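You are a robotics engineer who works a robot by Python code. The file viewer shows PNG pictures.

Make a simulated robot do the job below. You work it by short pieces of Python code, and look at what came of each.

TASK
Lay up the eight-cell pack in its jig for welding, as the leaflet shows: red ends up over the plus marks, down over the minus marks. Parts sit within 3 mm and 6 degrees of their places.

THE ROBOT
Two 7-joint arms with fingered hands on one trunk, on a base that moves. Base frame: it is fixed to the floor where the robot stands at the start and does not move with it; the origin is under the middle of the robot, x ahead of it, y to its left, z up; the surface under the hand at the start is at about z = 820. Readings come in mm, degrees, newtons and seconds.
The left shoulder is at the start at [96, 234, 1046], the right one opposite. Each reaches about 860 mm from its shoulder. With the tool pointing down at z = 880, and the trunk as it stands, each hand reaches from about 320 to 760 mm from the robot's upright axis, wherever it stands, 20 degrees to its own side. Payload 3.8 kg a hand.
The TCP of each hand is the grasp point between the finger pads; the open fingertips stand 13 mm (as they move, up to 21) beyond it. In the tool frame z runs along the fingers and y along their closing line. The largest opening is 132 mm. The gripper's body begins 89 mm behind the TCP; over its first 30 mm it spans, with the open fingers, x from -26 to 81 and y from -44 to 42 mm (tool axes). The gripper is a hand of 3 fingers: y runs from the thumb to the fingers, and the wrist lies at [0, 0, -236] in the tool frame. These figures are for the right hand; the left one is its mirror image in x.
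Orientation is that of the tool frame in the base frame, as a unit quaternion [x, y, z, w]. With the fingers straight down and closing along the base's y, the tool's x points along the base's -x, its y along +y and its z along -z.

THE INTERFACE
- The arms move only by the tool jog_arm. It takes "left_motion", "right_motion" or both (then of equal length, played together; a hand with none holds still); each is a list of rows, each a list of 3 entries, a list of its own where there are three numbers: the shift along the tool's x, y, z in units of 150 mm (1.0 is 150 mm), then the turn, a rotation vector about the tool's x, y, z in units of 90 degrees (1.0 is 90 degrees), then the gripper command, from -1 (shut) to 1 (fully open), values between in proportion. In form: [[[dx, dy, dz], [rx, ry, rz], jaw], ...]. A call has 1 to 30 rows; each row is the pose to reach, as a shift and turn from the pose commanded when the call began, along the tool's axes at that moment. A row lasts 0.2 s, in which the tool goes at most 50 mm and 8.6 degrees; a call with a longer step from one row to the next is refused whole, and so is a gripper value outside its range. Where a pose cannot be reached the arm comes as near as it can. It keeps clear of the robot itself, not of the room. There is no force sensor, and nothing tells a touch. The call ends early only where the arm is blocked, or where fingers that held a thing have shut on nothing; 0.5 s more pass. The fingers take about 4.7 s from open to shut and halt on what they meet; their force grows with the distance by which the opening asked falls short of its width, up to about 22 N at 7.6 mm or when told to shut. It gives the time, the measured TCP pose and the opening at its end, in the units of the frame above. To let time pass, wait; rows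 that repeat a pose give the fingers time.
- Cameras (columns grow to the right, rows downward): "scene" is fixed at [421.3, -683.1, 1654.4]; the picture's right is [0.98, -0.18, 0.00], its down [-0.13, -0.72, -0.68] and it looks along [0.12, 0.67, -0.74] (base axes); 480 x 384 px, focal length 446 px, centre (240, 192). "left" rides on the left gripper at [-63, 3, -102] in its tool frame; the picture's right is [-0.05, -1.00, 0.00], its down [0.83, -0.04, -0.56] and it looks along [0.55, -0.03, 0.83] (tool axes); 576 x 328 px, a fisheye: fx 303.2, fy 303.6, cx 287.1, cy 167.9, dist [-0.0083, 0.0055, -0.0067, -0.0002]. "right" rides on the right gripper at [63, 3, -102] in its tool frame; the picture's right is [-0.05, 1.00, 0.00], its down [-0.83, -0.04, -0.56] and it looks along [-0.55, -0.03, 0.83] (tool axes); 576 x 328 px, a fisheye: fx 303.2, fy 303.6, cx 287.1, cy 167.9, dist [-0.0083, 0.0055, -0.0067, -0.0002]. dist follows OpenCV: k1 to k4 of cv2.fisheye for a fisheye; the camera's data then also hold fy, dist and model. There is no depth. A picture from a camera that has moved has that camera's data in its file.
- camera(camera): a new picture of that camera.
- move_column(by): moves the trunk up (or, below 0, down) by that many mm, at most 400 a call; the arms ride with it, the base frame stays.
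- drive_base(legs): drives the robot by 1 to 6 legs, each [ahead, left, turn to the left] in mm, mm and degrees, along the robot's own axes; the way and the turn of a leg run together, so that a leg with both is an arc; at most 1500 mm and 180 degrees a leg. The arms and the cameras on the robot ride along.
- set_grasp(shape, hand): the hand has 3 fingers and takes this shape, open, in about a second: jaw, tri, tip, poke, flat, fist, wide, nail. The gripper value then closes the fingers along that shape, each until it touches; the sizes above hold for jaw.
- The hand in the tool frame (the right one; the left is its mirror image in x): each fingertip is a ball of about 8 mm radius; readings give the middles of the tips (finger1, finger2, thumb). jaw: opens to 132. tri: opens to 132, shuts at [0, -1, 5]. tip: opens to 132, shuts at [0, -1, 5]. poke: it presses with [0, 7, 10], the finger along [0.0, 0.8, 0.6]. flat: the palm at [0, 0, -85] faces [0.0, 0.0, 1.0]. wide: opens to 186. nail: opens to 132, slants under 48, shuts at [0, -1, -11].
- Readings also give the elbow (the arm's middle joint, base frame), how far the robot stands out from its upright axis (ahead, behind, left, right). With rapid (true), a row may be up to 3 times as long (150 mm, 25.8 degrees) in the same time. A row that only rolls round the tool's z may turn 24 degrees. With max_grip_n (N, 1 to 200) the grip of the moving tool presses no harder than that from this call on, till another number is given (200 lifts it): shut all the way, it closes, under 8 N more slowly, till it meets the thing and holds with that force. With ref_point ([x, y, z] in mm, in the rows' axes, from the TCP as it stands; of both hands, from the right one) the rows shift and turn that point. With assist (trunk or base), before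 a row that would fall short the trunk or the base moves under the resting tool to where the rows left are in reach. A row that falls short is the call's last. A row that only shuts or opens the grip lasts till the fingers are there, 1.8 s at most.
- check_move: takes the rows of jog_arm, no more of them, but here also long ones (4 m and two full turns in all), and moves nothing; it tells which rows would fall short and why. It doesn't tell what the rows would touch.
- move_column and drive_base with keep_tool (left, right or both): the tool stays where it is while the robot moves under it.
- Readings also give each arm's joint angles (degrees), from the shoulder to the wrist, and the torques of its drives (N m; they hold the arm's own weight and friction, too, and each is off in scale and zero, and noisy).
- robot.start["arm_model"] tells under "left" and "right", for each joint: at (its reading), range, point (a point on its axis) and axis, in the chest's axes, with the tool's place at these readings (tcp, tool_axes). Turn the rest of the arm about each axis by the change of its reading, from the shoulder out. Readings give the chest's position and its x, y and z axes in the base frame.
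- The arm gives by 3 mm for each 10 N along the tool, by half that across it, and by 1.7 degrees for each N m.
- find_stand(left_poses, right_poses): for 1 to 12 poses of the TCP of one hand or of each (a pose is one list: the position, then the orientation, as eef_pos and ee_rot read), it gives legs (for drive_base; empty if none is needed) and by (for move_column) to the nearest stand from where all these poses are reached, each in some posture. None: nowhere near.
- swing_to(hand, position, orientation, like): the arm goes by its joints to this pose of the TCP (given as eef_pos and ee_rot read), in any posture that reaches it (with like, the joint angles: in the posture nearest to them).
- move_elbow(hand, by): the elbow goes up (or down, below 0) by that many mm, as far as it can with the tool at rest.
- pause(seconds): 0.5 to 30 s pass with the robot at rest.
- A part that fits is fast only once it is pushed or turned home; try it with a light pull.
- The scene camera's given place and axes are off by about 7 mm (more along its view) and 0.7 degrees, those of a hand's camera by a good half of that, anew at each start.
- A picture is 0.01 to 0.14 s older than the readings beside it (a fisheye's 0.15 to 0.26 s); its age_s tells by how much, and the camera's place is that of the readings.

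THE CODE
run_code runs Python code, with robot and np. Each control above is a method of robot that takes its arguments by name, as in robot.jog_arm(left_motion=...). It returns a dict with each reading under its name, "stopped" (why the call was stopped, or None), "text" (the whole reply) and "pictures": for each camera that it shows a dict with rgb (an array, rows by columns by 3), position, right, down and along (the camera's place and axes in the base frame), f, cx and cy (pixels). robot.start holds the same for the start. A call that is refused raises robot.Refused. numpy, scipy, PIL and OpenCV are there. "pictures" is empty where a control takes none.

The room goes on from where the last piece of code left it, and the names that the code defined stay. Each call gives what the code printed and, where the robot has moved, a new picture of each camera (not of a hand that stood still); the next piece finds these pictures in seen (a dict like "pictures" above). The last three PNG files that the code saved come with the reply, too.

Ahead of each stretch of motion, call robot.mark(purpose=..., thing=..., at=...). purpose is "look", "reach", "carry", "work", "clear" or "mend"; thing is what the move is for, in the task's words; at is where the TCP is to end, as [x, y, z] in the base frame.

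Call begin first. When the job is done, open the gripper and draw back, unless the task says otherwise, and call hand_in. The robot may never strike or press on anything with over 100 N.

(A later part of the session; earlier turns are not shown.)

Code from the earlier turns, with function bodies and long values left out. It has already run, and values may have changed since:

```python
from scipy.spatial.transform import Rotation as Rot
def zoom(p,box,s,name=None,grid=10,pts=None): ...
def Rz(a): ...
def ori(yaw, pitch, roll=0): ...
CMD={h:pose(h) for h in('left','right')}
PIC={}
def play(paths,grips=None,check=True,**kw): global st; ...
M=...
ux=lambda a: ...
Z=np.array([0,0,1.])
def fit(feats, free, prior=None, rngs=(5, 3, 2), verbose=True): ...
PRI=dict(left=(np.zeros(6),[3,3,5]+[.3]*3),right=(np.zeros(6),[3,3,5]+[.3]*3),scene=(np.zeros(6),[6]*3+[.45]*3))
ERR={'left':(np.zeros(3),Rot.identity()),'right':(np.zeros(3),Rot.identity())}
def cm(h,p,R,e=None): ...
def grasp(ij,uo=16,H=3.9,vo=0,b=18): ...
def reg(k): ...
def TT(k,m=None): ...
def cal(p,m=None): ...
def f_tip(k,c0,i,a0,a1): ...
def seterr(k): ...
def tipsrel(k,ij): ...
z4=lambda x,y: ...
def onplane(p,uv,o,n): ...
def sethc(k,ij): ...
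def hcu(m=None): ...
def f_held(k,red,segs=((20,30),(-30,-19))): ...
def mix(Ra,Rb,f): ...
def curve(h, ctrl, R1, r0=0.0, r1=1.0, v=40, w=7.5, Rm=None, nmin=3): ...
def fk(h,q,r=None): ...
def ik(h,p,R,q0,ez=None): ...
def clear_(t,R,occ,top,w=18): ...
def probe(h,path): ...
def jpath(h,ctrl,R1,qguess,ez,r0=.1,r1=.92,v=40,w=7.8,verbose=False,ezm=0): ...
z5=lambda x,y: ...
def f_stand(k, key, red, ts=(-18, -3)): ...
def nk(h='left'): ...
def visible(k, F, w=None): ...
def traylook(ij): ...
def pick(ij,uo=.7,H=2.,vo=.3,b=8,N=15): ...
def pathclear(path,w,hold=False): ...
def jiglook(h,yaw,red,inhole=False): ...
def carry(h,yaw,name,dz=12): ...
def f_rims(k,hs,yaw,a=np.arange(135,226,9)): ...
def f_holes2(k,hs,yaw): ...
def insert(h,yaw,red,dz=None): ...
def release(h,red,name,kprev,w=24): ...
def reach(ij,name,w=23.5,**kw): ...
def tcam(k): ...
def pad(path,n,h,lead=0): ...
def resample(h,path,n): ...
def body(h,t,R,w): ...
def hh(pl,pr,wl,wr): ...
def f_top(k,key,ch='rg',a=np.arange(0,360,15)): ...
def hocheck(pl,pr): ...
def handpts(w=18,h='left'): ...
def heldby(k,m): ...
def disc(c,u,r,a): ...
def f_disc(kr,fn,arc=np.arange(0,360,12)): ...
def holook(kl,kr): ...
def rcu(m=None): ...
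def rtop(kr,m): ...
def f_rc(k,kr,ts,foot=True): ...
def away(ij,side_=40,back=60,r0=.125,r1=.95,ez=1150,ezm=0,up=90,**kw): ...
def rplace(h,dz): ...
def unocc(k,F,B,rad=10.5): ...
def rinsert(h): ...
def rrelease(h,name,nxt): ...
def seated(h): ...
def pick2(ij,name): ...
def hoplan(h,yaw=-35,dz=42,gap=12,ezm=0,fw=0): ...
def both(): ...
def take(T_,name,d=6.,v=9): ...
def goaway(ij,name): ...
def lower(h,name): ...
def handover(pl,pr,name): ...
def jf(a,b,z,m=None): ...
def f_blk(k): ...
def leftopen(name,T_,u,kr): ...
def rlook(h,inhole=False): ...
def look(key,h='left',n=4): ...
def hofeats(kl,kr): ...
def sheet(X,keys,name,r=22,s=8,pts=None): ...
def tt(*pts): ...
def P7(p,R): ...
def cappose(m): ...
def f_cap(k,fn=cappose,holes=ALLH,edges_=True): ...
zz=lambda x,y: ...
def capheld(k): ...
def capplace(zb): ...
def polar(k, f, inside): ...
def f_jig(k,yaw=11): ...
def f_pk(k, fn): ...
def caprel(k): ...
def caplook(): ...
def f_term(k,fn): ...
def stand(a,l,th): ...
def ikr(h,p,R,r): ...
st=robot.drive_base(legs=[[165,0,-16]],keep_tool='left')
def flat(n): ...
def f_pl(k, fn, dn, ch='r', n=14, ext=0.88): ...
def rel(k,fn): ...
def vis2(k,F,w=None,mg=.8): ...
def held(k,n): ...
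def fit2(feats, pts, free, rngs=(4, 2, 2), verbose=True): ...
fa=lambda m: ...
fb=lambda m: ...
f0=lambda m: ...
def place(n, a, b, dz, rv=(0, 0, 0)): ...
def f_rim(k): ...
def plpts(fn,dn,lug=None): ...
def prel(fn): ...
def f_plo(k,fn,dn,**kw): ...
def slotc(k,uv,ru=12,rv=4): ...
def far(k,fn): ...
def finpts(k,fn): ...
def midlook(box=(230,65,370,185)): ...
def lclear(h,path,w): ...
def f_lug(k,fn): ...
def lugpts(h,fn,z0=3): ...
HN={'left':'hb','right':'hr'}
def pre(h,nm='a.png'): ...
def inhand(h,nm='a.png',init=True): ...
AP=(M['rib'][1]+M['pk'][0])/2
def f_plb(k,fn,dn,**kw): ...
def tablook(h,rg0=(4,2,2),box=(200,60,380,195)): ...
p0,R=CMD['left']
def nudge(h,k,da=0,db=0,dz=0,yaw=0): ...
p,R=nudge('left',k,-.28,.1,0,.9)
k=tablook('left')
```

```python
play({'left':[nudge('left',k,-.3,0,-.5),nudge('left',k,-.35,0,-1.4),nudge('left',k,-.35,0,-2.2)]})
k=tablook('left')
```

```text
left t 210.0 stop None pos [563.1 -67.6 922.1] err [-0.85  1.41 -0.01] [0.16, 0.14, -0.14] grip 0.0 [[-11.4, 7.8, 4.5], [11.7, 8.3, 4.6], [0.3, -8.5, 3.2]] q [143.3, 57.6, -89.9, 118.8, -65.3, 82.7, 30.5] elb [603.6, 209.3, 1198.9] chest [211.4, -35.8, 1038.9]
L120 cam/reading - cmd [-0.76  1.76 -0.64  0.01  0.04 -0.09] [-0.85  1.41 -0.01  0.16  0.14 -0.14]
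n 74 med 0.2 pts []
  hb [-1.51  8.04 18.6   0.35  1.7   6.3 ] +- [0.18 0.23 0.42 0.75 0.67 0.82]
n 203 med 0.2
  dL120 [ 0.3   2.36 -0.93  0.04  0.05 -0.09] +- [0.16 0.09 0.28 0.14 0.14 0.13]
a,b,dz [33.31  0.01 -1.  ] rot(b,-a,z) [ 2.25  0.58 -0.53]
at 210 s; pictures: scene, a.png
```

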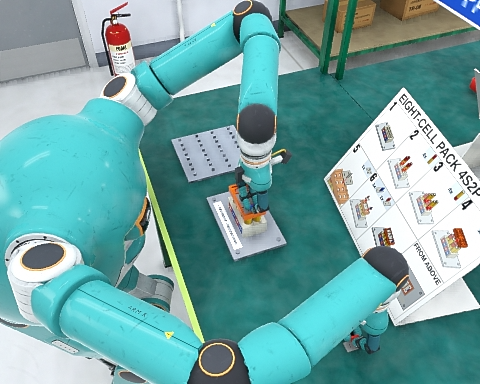

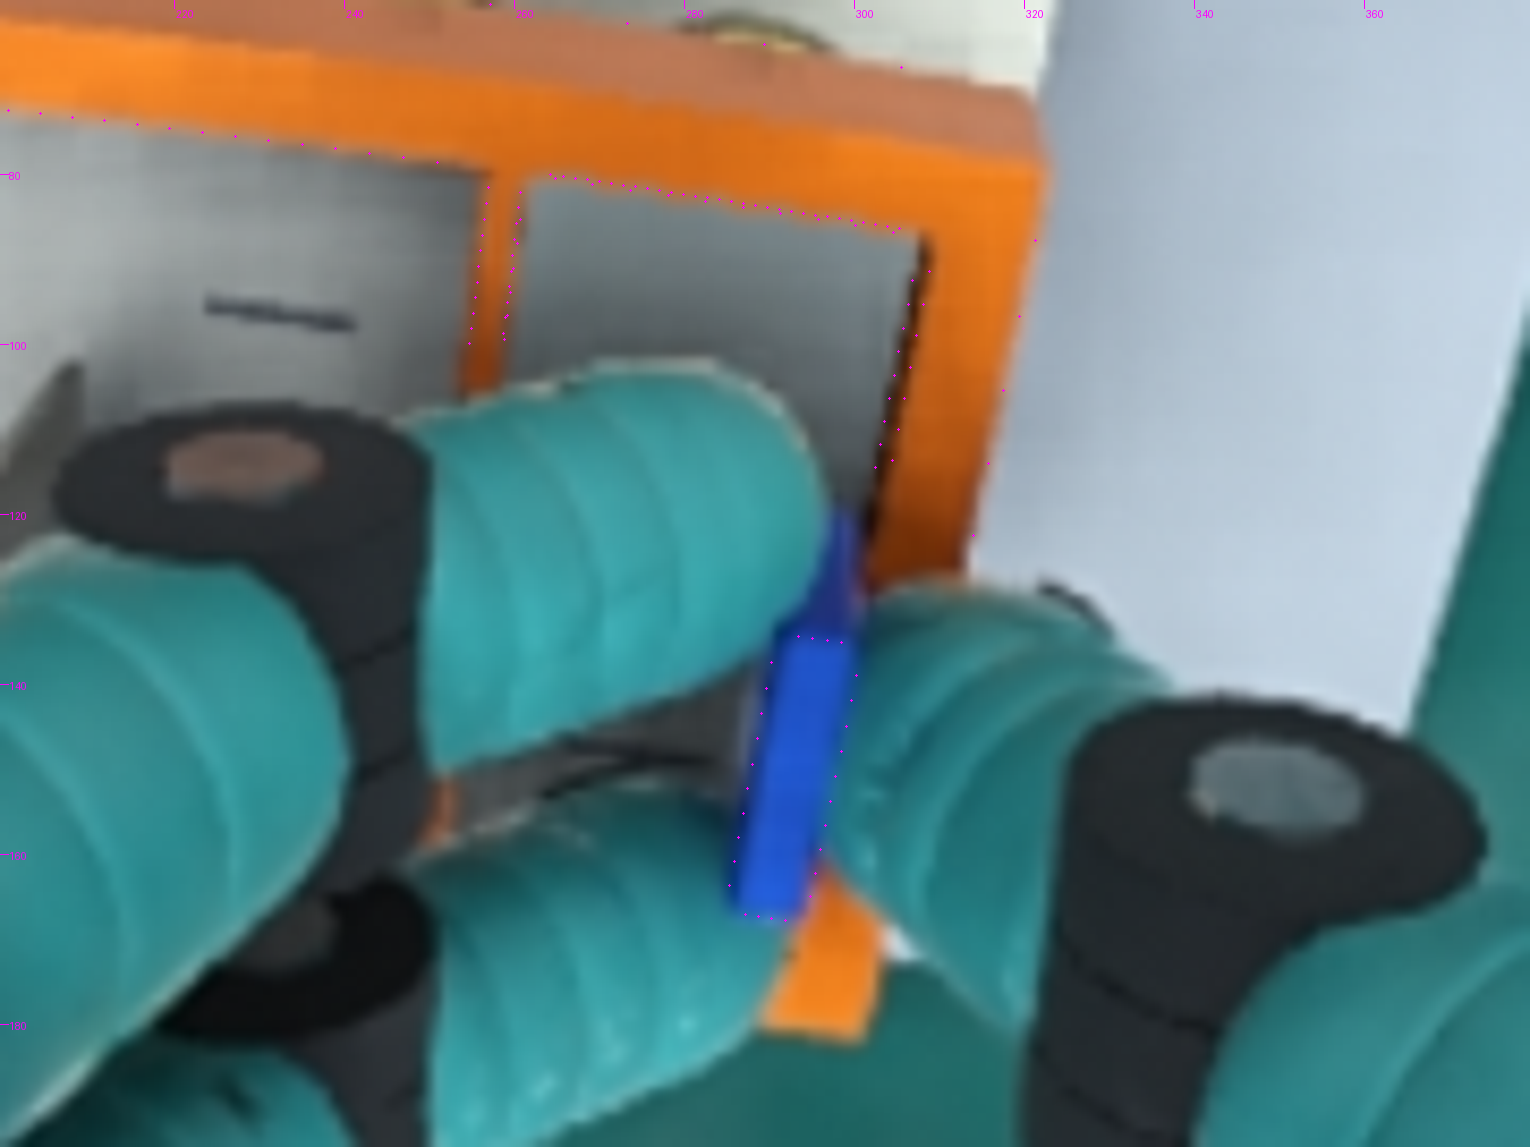

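```python
play({'left':[nudge('left',k,.25,0,-1.2),nudge('left',k,.3,0,-2.4)]})
k=tablook('left');print(st['left_joint torques'])
```

```text
left t 210.7 stop None pos [563.3 -68.6 919.8] err [-0.7   0.71  0.09] [0.16, 0.14, -0.14] grip 0.0 [[-11.4, 7.8, 4.5], [11.7, 8.3, 4.6], [0.3, -8.5, 3.2]] q [143.1, 57.3, -90.0, 118.8, -65.5, 82.6, 30.7] elb [607.1, 213.0, 1196.0] chest [211.4, -35.8, 1038.9]
L121 cam/reading - cmd [-0.06  0.71  0.05  0.04  0.13  0.01] [-0.7   0.71  0.09  0.16  0.14 -0.14]
n 74 med 0.22 pts []
  hb [-1.    8.06 18.9   0.38  2.62  6.42] +- [0.18 0.23 0.43 0.73 0.76 0.83]
n 185 med 0.19
  dL121 [ 0.37  2.64 -0.51  0.03  0.08 -0.02] +- [0.16 0.09 0.29 0.14 0.14 0.13]
a,b,dz [33.38 -0.4  -3.29] rot(b,-a,z) [ 2.17  1.54 -0.56]
[10.3, 1.75, 6.55, -2.17, -0.09, 0.15, -0.16]
at 211 s; pictures: scene, a.png
```

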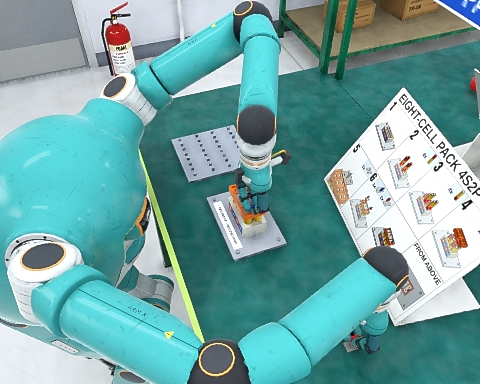

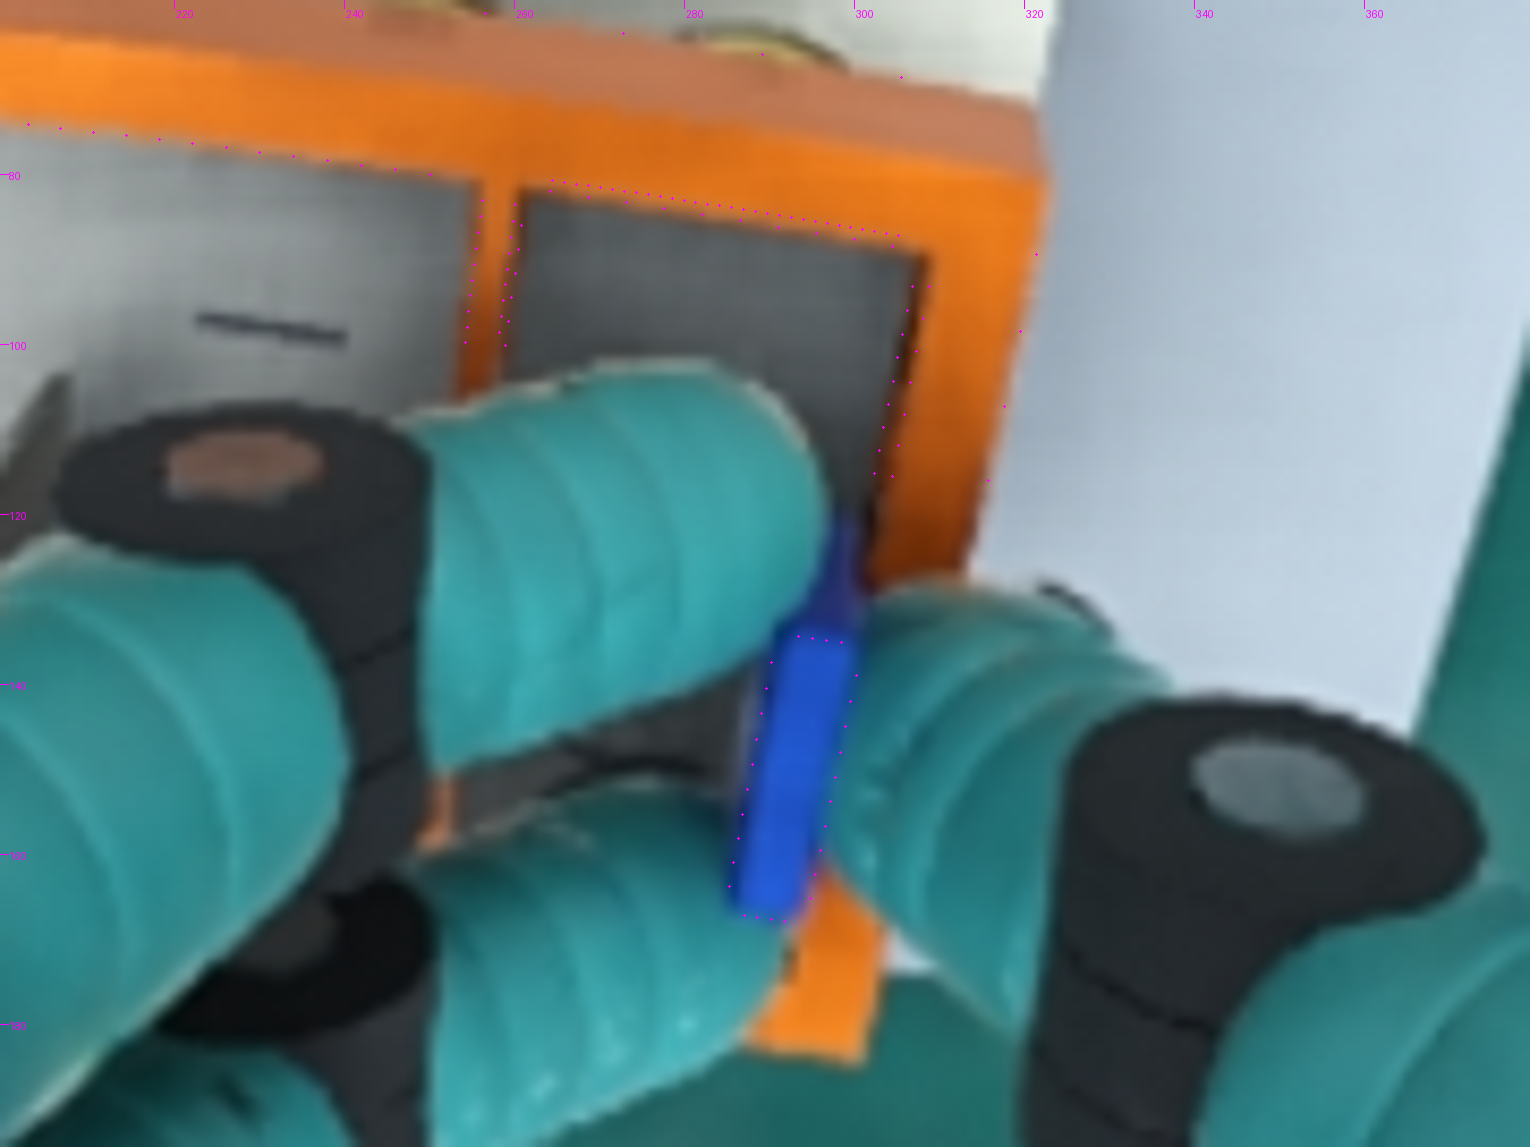

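```python
p,R=CMD['left']
robot.mark(purpose='clear',thing='blue end tab',at=list(map(float,p+[0,0,42])))
play({'left':[(p-[0,0,.5],R),(p-[0,0,.5],R),(p,R)]},{'left':[0,10,10]})
play({'left':[(p+[0,0,d],R) for d in(2.5,8,17,28,37,41,42)]},{'left':[11,14,18,22,22,22,22]})
k=nk('left');e=ERR['left'];look(k,'left',6);M['d'+k][:3]=e[0];PRI['d'+k]=(M['d'+k].copy(),[2,2,1.5,.15,.15,.4])
Fc=vis2(k,f_cap(k,cappose,holes=[])+f_rim(k),None,2);fit(Fc,['d'+k],PRI,(5,3,2));seterr(k);zoom(PIC[k],(130,30,350,160),7.5,'a.png',20)
```

```text
left t 212.0 stop None pos [563.1 -68.6 919.1] err [-0.9   0.71 -0.61] [0.16, 0.14, -0.14] grip 8.8 [[-12.3, 12.9, 5.7], [12.4, 13.0, 5.0], [-0.1, -14.4, 3.6]] q [143.0, 57.5, -90.1, 119.0, -65.6, 82.5, 30.7] elb [606.8, 211.5, 1196.5] chest [211.4, -35.8, 1038.9]
left t 213.6 stop None pos [563.9 -68.4 961.7] err [-0.1   0.91 -0.01] [0.08, -0.1, -0.03] grip 22.2 [[-12.4, 19.2, 5.0], [11.9, 19.0, 5.3], [0.1, -20.0, 4.1]] q [146.1, 58.3, -86.9, 115.7, -61.0, 87.4, 28.6] elb [593.7, 216.6, 1211.8] chest [211.4, -35.8, 1038.9]
L122 cam/reading - cmd [-0.67  2.64 -0.69  0.08  0.11 -0.14] [-0.1   0.91 -0.01  0.08 -0.1  -0.03]
n 240 med 0.19
  dL122 [ 1.12  2.18 -2.14 -0.   -0.01  0.08] +- [0.2  0.16 0.29 0.14 0.14 0.14]
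at 214 s; pictures: scene, left, a.png
```

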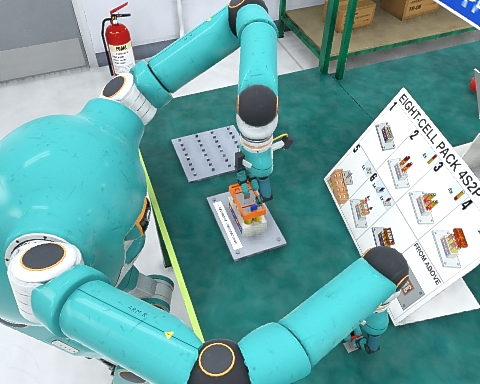

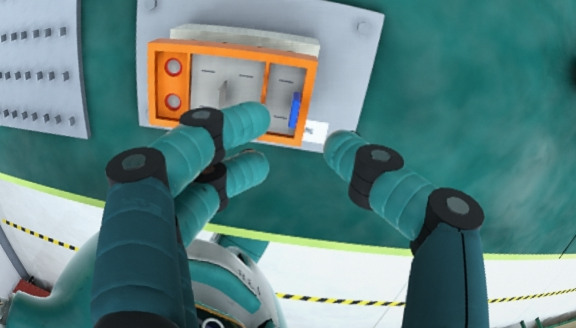

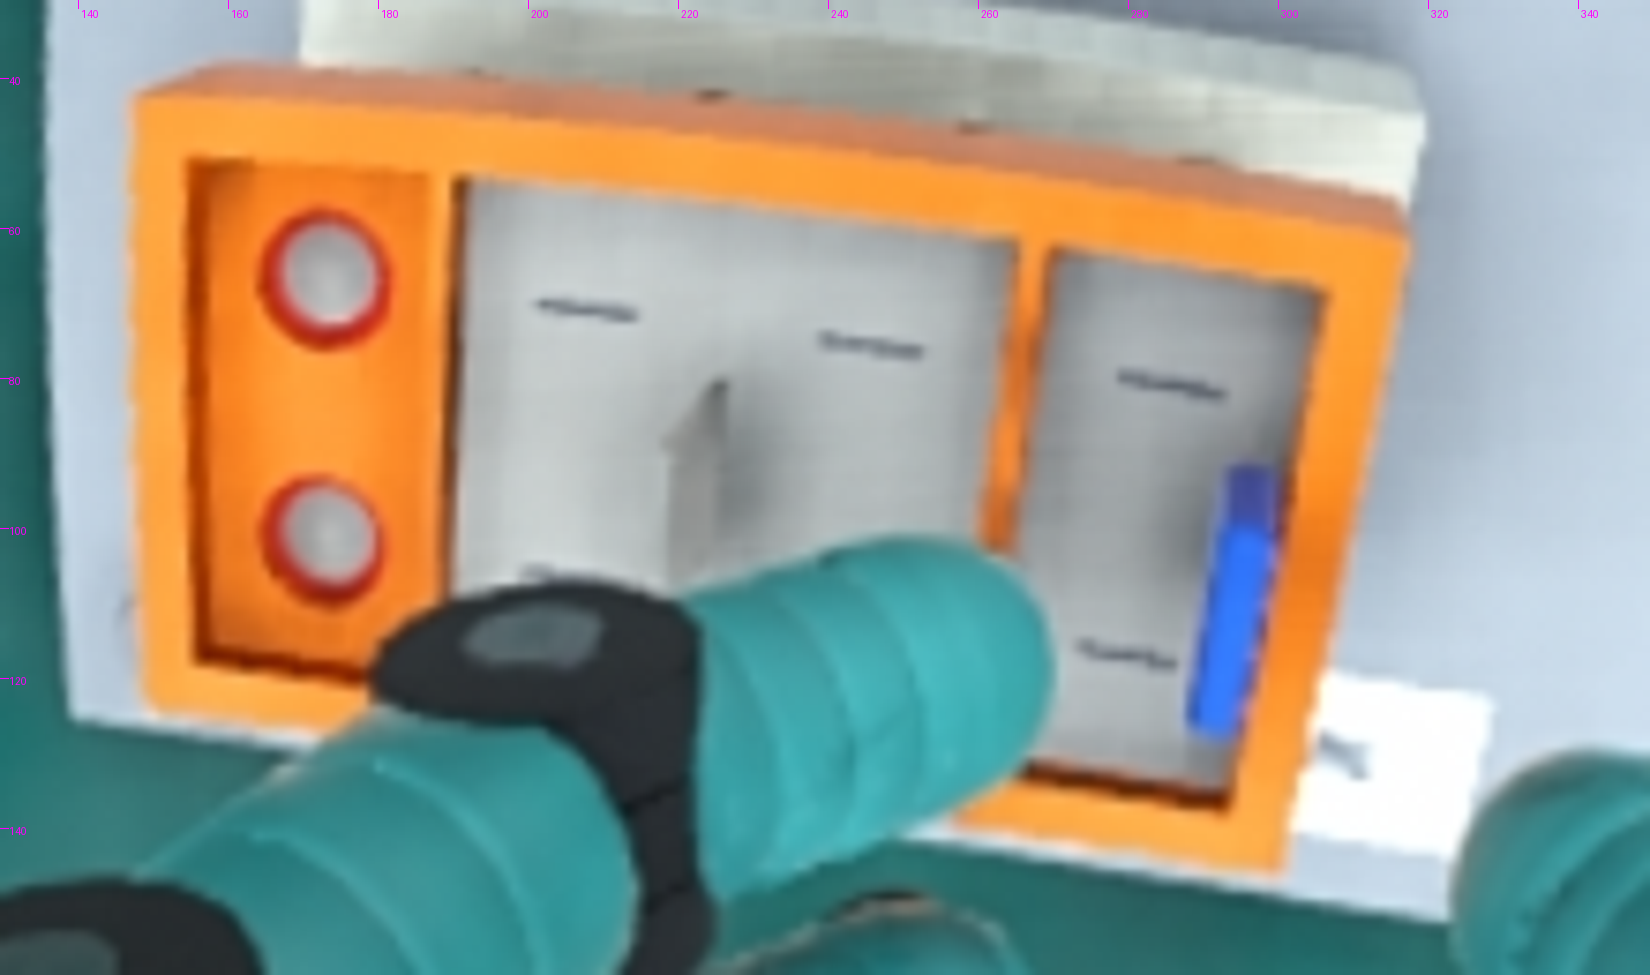

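```python
KB=k
k=inhand('right',init=False)
ERR['right']=(np.array([.6,.8,1.]),Rot.identity())
p,R=cm('right',*place('hr',-AP,0,10));p0=CMD['right'][0]
pr=[(p0+[0,0,4],CMD['right'][1])]+curve('right',[p0+[0,0,90],[640,-250,985],[560,-60,1000],p+[0,6,75],p+[0,0,40],p+[0,0,2.5]],R,.1,.88,v=36)+[(p,R)]
pl=curve('left',[[565,-50,990],[590,225,985]],ori(25,0),v=36);n0=len(pl);pl=pad(pl,len(pr),'left')
print(np.array([q[0] for q in pr]).round(),n0,hh(pl,pr,100,0),lclear('right',pr,0))
```

```text
R123 cam/reading - cmd [-1.96  0.73  2.25  0.11 -0.09  0.12] [-0.9   0.17 -0.13  0.14  0.09  0.1 ]
n 82 med 0.06 pts []
  hr [-0.44 -6.07 18.92  0.77 -0.56  3.63] +- [0.31 0.24 0.63 0.71 0.66 0.79]
n 78 med 0.06 pts []
  hr [-0.5  -6.09 19.04  0.82 -0.64  3.55] +- [0.34 0.25 0.69 0.73 0.72 0.8 ]
[[ 708. -359.  841.]
 [ 707. -358.  851.]
 [ 700. -346.  882.]
 [ 689. -326.  907.]
 [ 676. -300.  926.]
 [ 662. -272.  941.]
 [ 648. -243.  953.]
 [ 634. -213.  964.]
 [ 621. -183.  972.]
 [ 607. -152.  979.]
 [ 595. -120.  984.]
 [ 582.  -88.  987.]
 [ 570.  -56.  989.]
 [ 559.  -23.  986.]
 [ 550.    6.  971.]
 [ 548.   13.  947.]
 [ 548.   13.  935.]
 [ 548.   13.  932.]] 10 [203.1, 230.3, 244.0, 252.1, 258.1, 263.6, 269.1, 273.5, 268.3, 249.6, 218.9, 188.9, 159.9, 132.7, 111.1, 107.7, 106.0, 105.7] 76
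at 214 s; pictures: a.png
```

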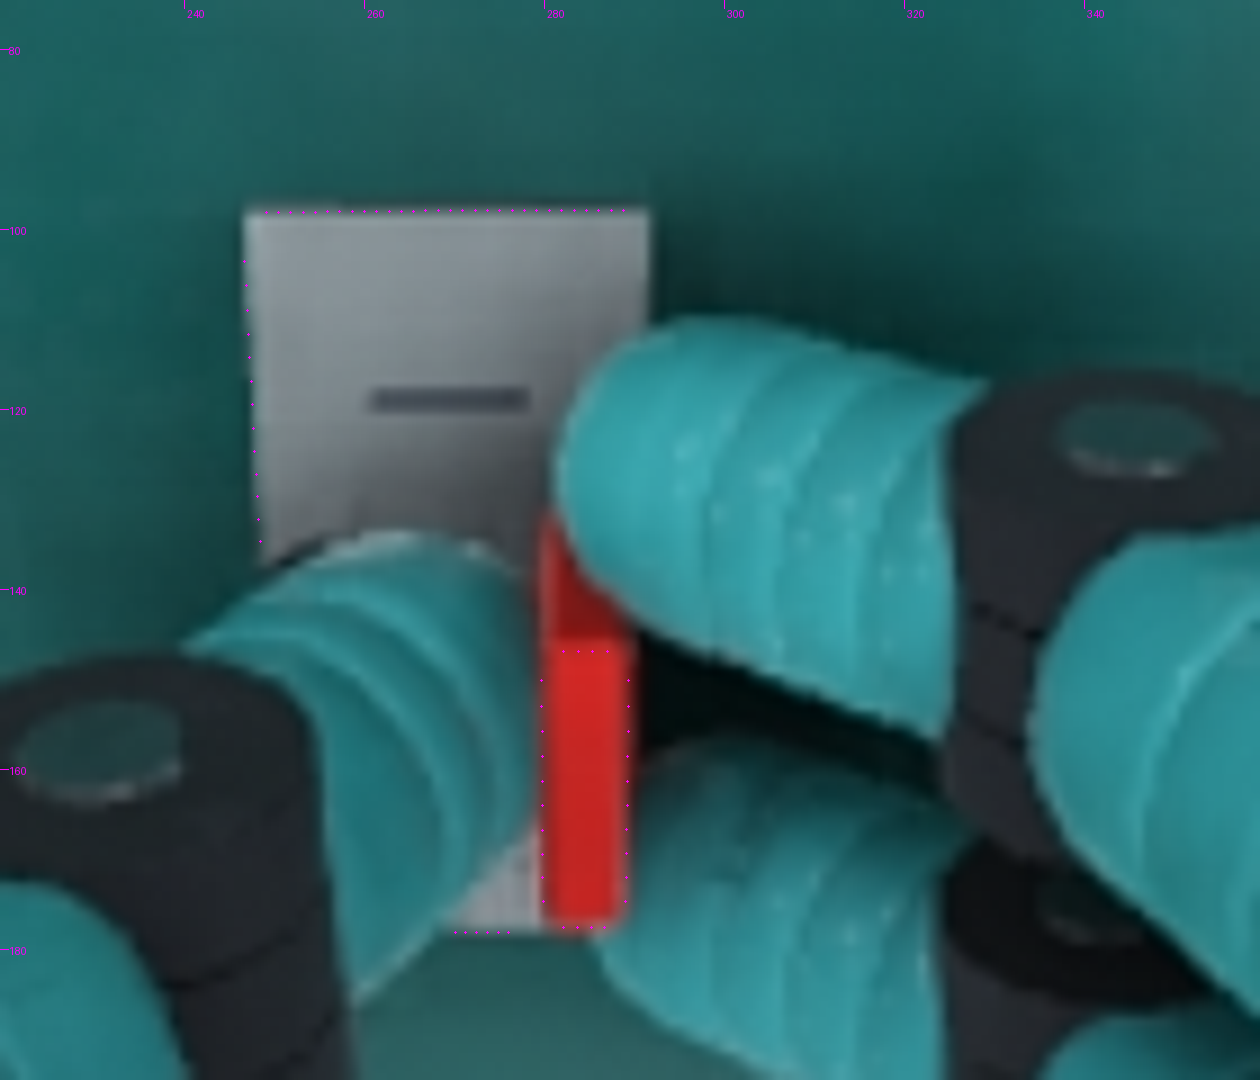

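```python
robot.mark(purpose='carry',thing='red end tab',at=list(map(float,place('hr',-AP,0,-3.5)[0])))
play({'left':pl,'right':pr},{'left':100,'right':0})
k=tablook('right',(8,5,3,2,2),(170,60,350,195))
```

```text
left t 217.5 stop None pos [587.8 226.3 985.6] err [-2.2  1.3  0.6] [0.0, -0.0, 0.18] grip 99.9 [[-12.4, 57.7, 5.9], [12.6, 56.7, 5.8], [0.2, -59.6, 4.3]] q [142.1, 115.5, -83.3, 128.8, -61.5, 104.4, -2.6] elb [432.6, 464.7, 1132.7] chest [212.1, -35.9, 1038.7]
right t 217.5 stop None pos [547.5  13.4 931.9] err [-0.92  0.42 -0.23] [0.26, 0.12, -0.08] grip 0.0 [[11.9, 7.1, 5.0], [-12.8, 6.9, 5.0], [0.1, -9.1, 3.6]] q [141.1, 23.2, -77.5, 92.9, 111.9, -87.2, -20.1] elb [494.5, -281.9, 1166.7] chest [212.1, -35.9, 1038.7]
R124 cam/reading - cmd [-1.75  0.81  0.04  0.28  0.08 -0.21] [-0.92  0.42 -0.23  0.26  0.12 -0.08]
n 82 med 0.1 pts []
  hr [-0.12 -5.87 18.93  0.11 -1.3   3.22] +- [0.2  0.19 0.4  0.62 0.48 0.71]
n 199 med 0.1
  dR124 [0.15 0.77 2.17 0.17 0.09 0.09] +- [0.23 0.22 0.54 0.14 0.14 0.14]
a,b,dz [-34.07  -0.84  11.26] rot(b,-a,z) [ 0.92 -0.59  0.41]
at 218 s; pictures: scene, right, left, a.png
```

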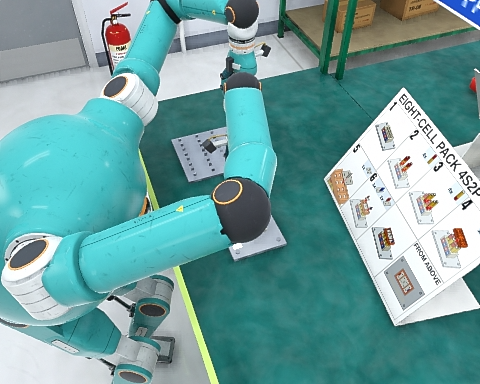

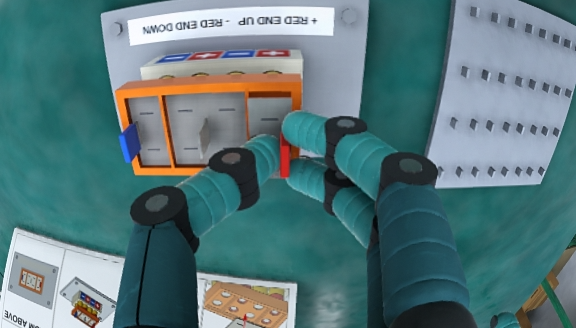

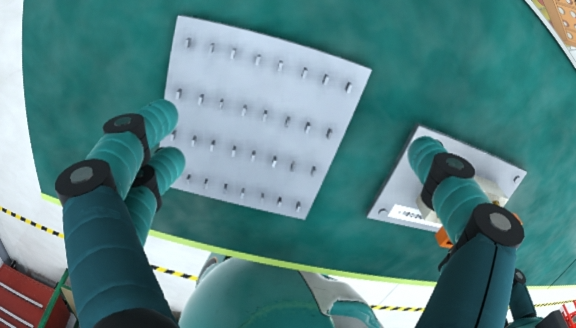

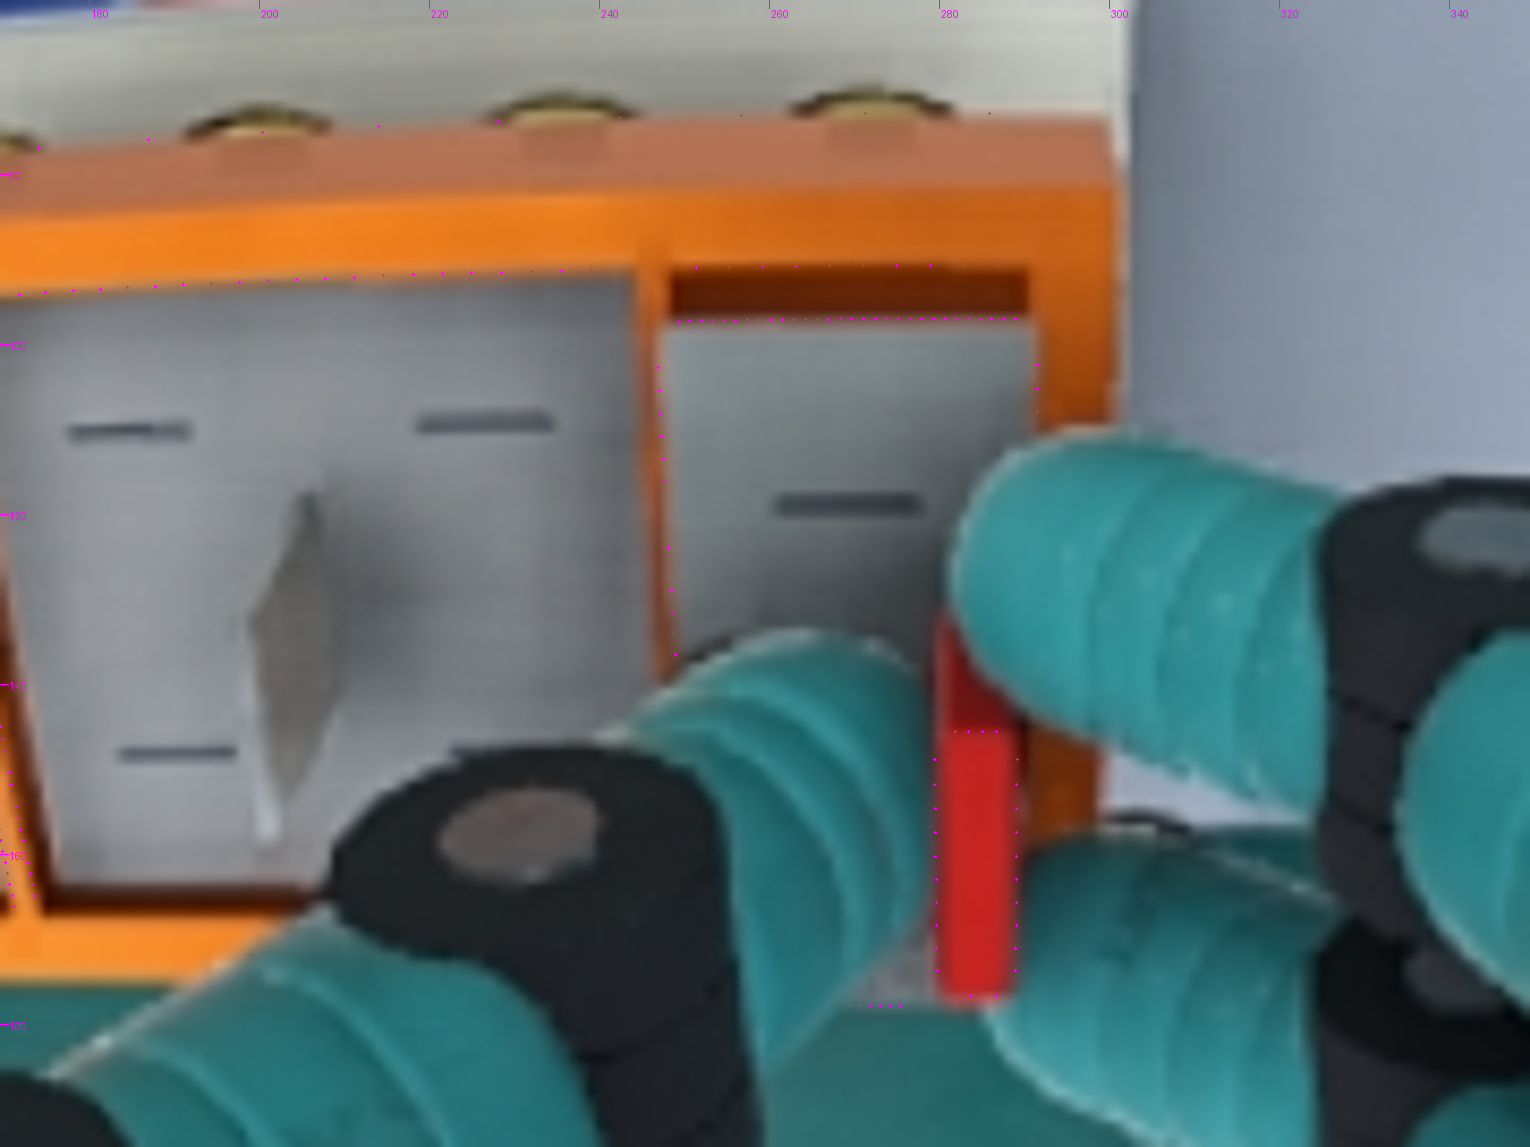

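```python
_f_rim=f_rim
def f_rim(k):
    F=_f_rim(k);t,R=cappose(M)
    def W(m,X):t,R=cappose(m);return t+R.apply(X)
    for sg in(1,-1):
        for s2 in(1,-1):
            f=lambda c,m,sg=sg,s2=s2:W(m,np.c_[np.full(8,sg*m['cs'][0]),s2*np.linspace(17,25.5,8),np.zeros(8)]);F.append((k,f,'rb',-polar(k,f,t)))
    return F
p,R=cm('right',*place('hr',-AP,0,2.6))
path=curve('right',[p+[0,0,5],p+[0,0,.4]],R,0,.7,v=4)+[(p,R)]
play({'right':path})
k=tablook('right',box=(170,60,350,195))
```

```text
right t 218.6 stop None pos [548.6  13.3 926. ] err [-0.88  0.12  2.62] [0.21, -0.07, 0.23] grip 0.0 [[11.9, 7.1, 5.0], [-12.8, 6.9, 5.0], [0.1, -9.1, 3.6]] q [140.8, 22.4, -78.1, 92.0, 111.5, -87.5, -20.3] elb [494.5, -282.1, 1165.4] chest [212.1, -36.0, 1038.7]
R125 cam/reading - cmd [-1.08 -0.02  2.77  0.31 -0.13  0.34] [-0.88  0.12  2.62  0.21 -0.07  0.23]
n 81 med 0.11 pts []
  hr [-0.37 -5.79 19.02 -0.18 -1.41  2.99] +- [0.2  0.21 0.39 0.64 0.52 0.74]
n 207 med 0.2
  dR125 [-0.26 -0.32  3.47  0.17 -0.03  0.42] +- [0.21 0.13 0.32 0.14 0.14 0.15]
a,b,dz [-32.85  -0.3    3.81] rot(b,-a,z) [ 0.27 -0.22  0.56]
at 219 s; pictures: scene, right, a.png
```

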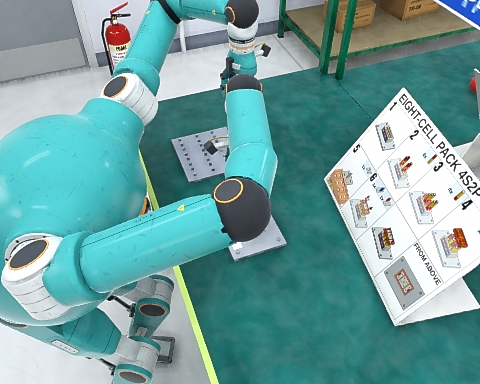

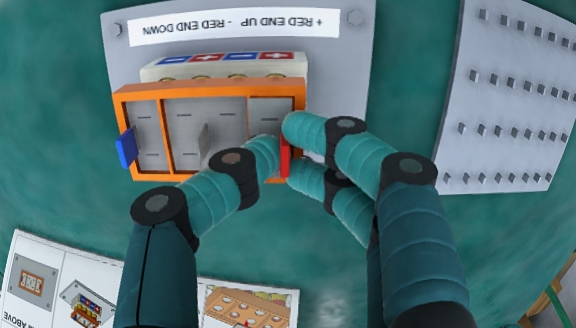

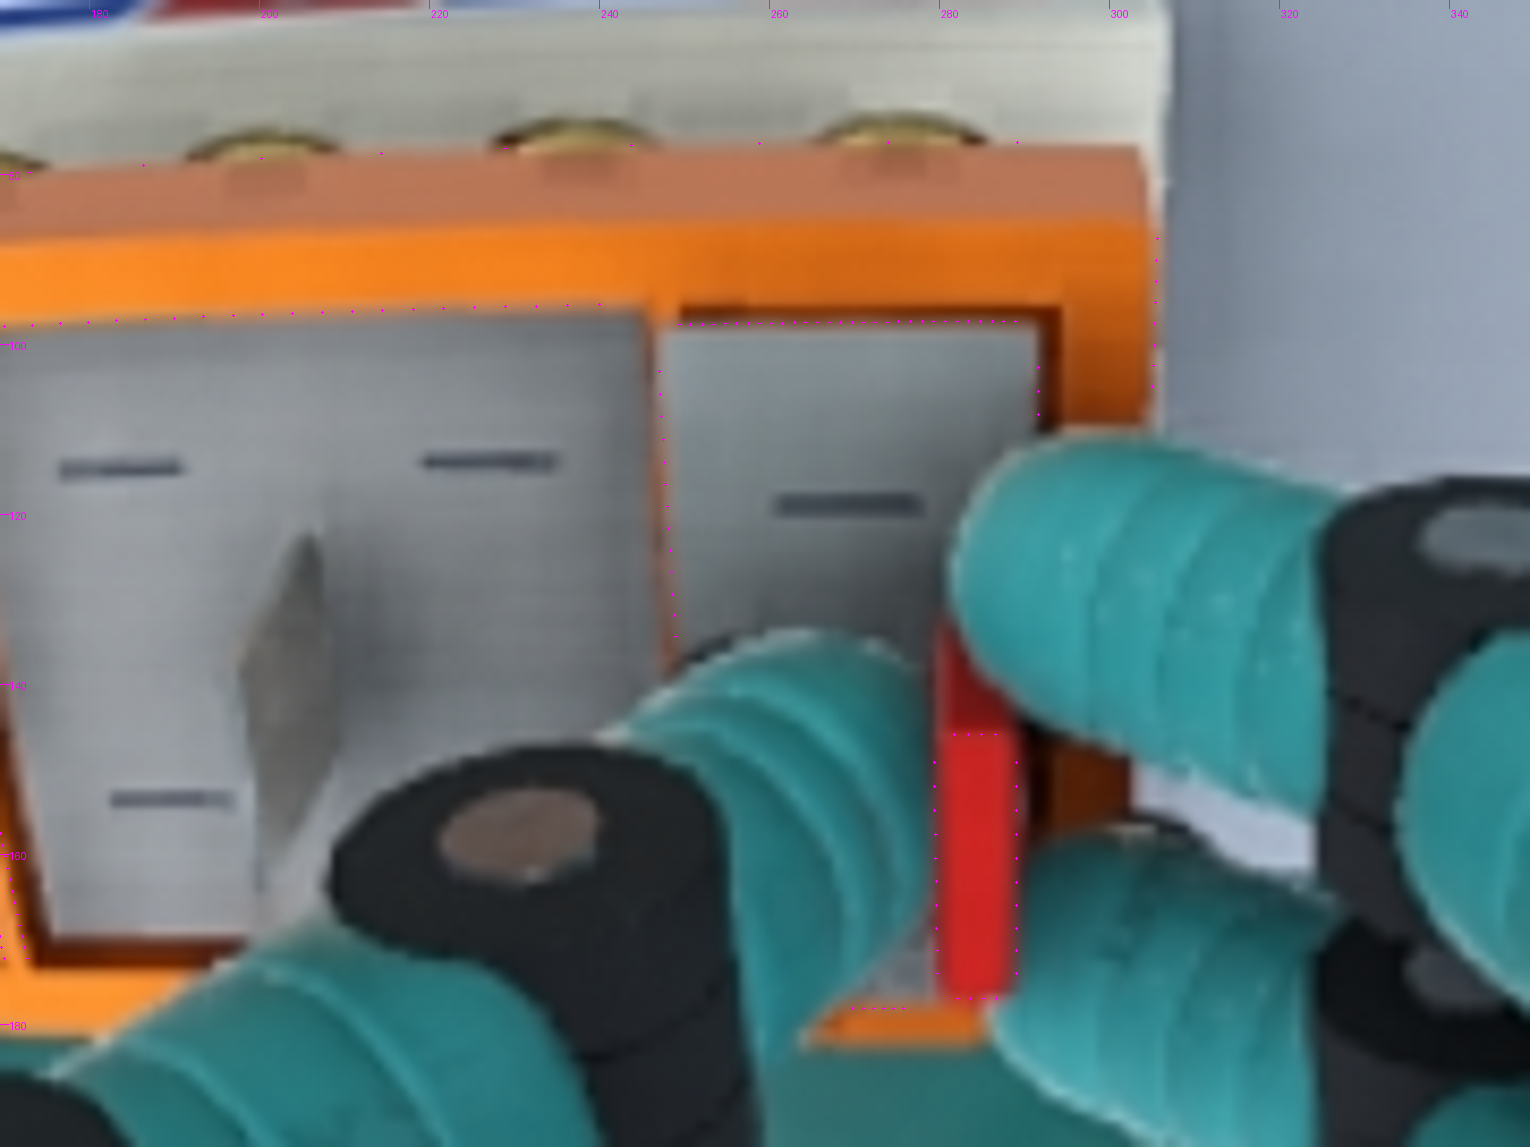

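```python
play({'right':[nudge('right',k,-.95,.3,-.6,-.4),nudge('right',k,-.95,.3,-1.3,-.4),nudge('right',k,-.95,.3,-1.4,-.4)]})
k=tablook('right',box=(170,60,350,195))
```

```text
right t 219.4 stop None pos [548.9  15.7 924.2] err [-0.73  1.52  2.22] [0.31, -0.05, 0.16] grip 0.0 [[11.9, 7.1, 5.0], [-12.8, 6.9, 5.0], [0.1, -9.1, 3.6]] q [141.7, 22.3, -79.4, 91.9, 112.4, -86.3, -20.2] elb [491.7, -277.9, 1171.4] chest [212.1, -36.0, 1039.2]
R126 cam/reading - cmd [-1.44  1.5   2.65  0.33 -0.11  0.14] [-0.73  1.52  2.22  0.31 -0.05  0.16]
n 81 med 0.1 pts []
  hr [-0.44 -5.87 19.1   0.05 -1.51  3.09] +- [0.19 0.21 0.38 0.64 0.52 0.74]
n 206 med 0.2
  dR126 [-0.48  0.2   3.58  0.24 -0.06  0.46] +- [0.21 0.13 0.33 0.14 0.14 0.15]
a,b,dz [-34.3   -0.02   2.43] rot(b,-a,z) [ 0.1  -0.37  0.1 ]
at 219 s; pictures: scene, a.png
```

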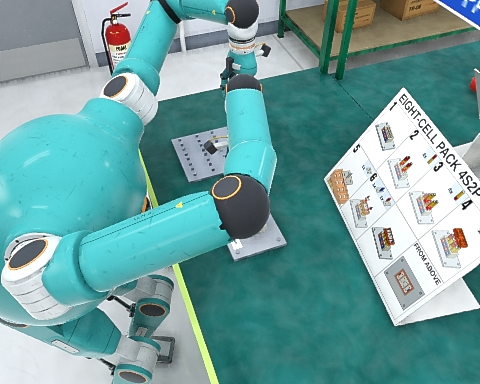

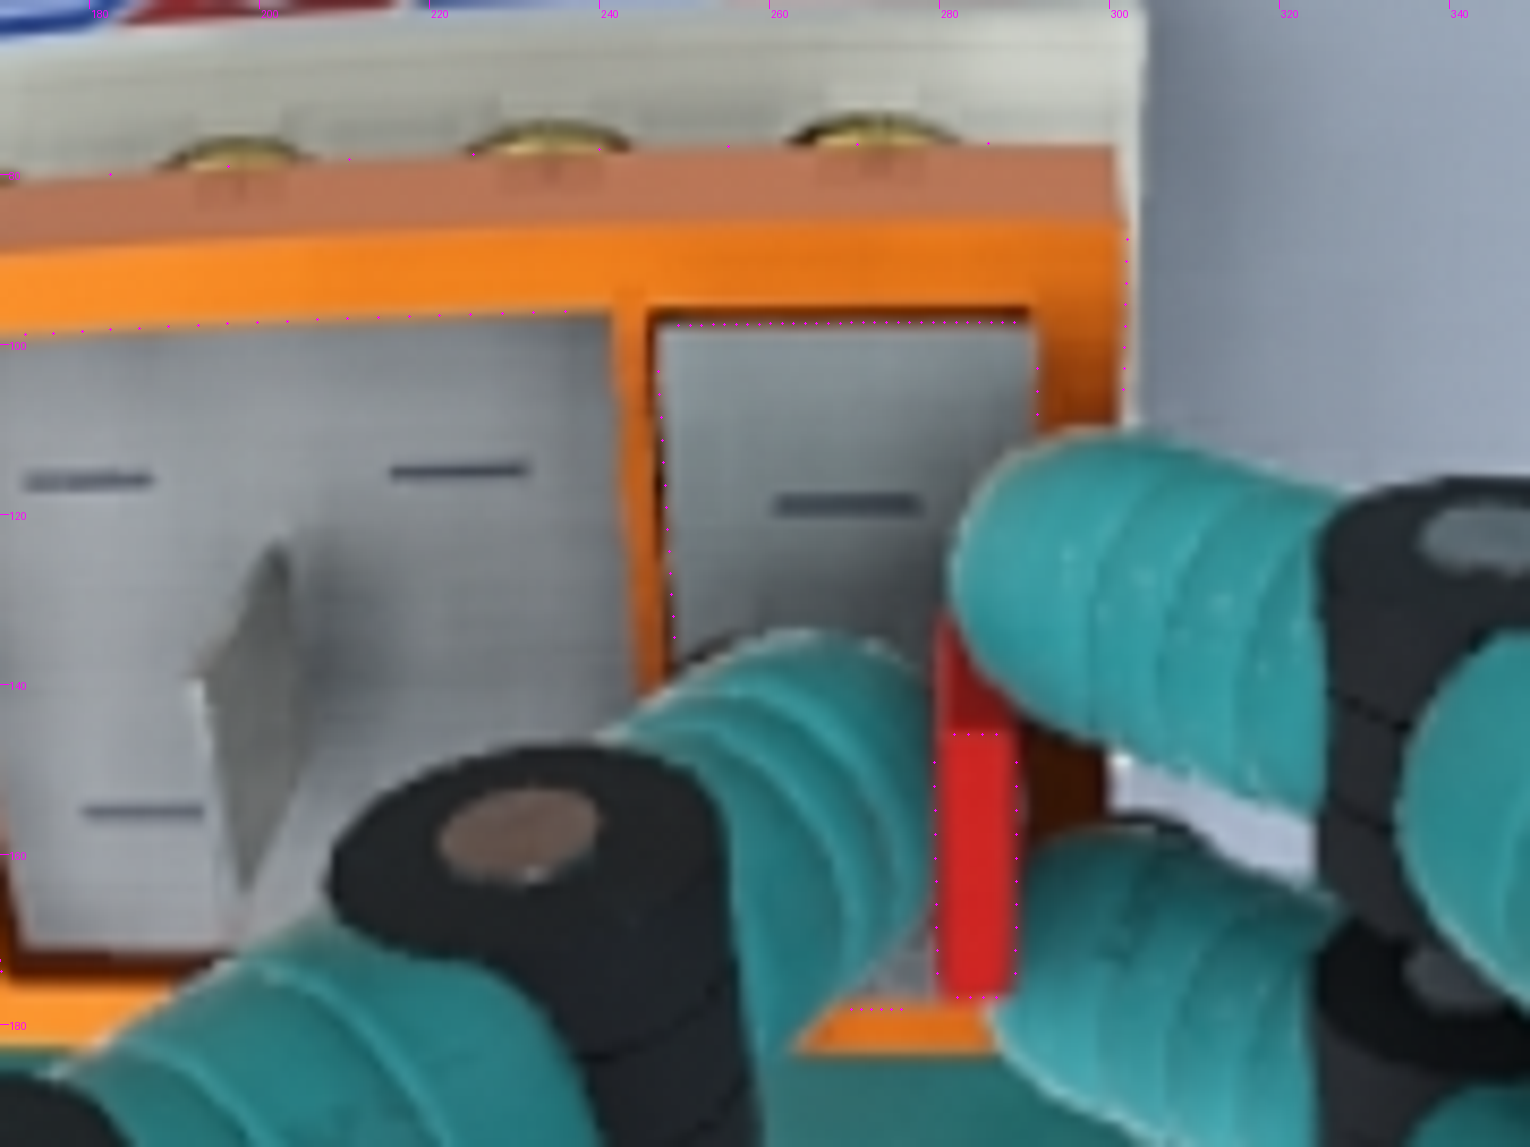

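```python
play({'right':[nudge('right',k,.35,0,-.6),nudge('right',k,.35,0,-1.2)]})
k=tablook('right',box=(170,60,350,195))
```

```text
right t 220.0 stop None pos [549.5  13.7 922.5] err [-0.2  -0.14  1.72] [0.31, -0.05, 0.05] grip 0.0 [[11.9, 7.1, 5.0], [-12.8, 6.9, 5.0], [0.1, -9.1, 3.6]] q [141.5, 22.5, -79.5, 92.2, 112.2, -86.2, -20.1] elb [495.2, -281.1, 1170.8] chest [212.0, -35.9, 1039.2]
R127 cam/reading - cmd [-1.55 -0.33  2.22  0.32 -0.08  0.09] [-0.2  -0.14  1.72  0.31 -0.05  0.05]
n 81 med 0.1 pts []
  hr [-0.64 -5.93 19.31  0.18 -1.47  3.17] +- [0.2  0.2  0.38 0.62 0.54 0.73]
n 227 med 0.2
  dR127 [ 0.55  0.45  3.88  0.2  -0.04  0.32] +- [0.2  0.11 0.32 0.14 0.14 0.15]
a,b,dz [-33.94   1.22   1.32] rot(b,-a,z) [-0.06 -0.3  -0.12]
at 220 s; pictures: scene, a.png
```

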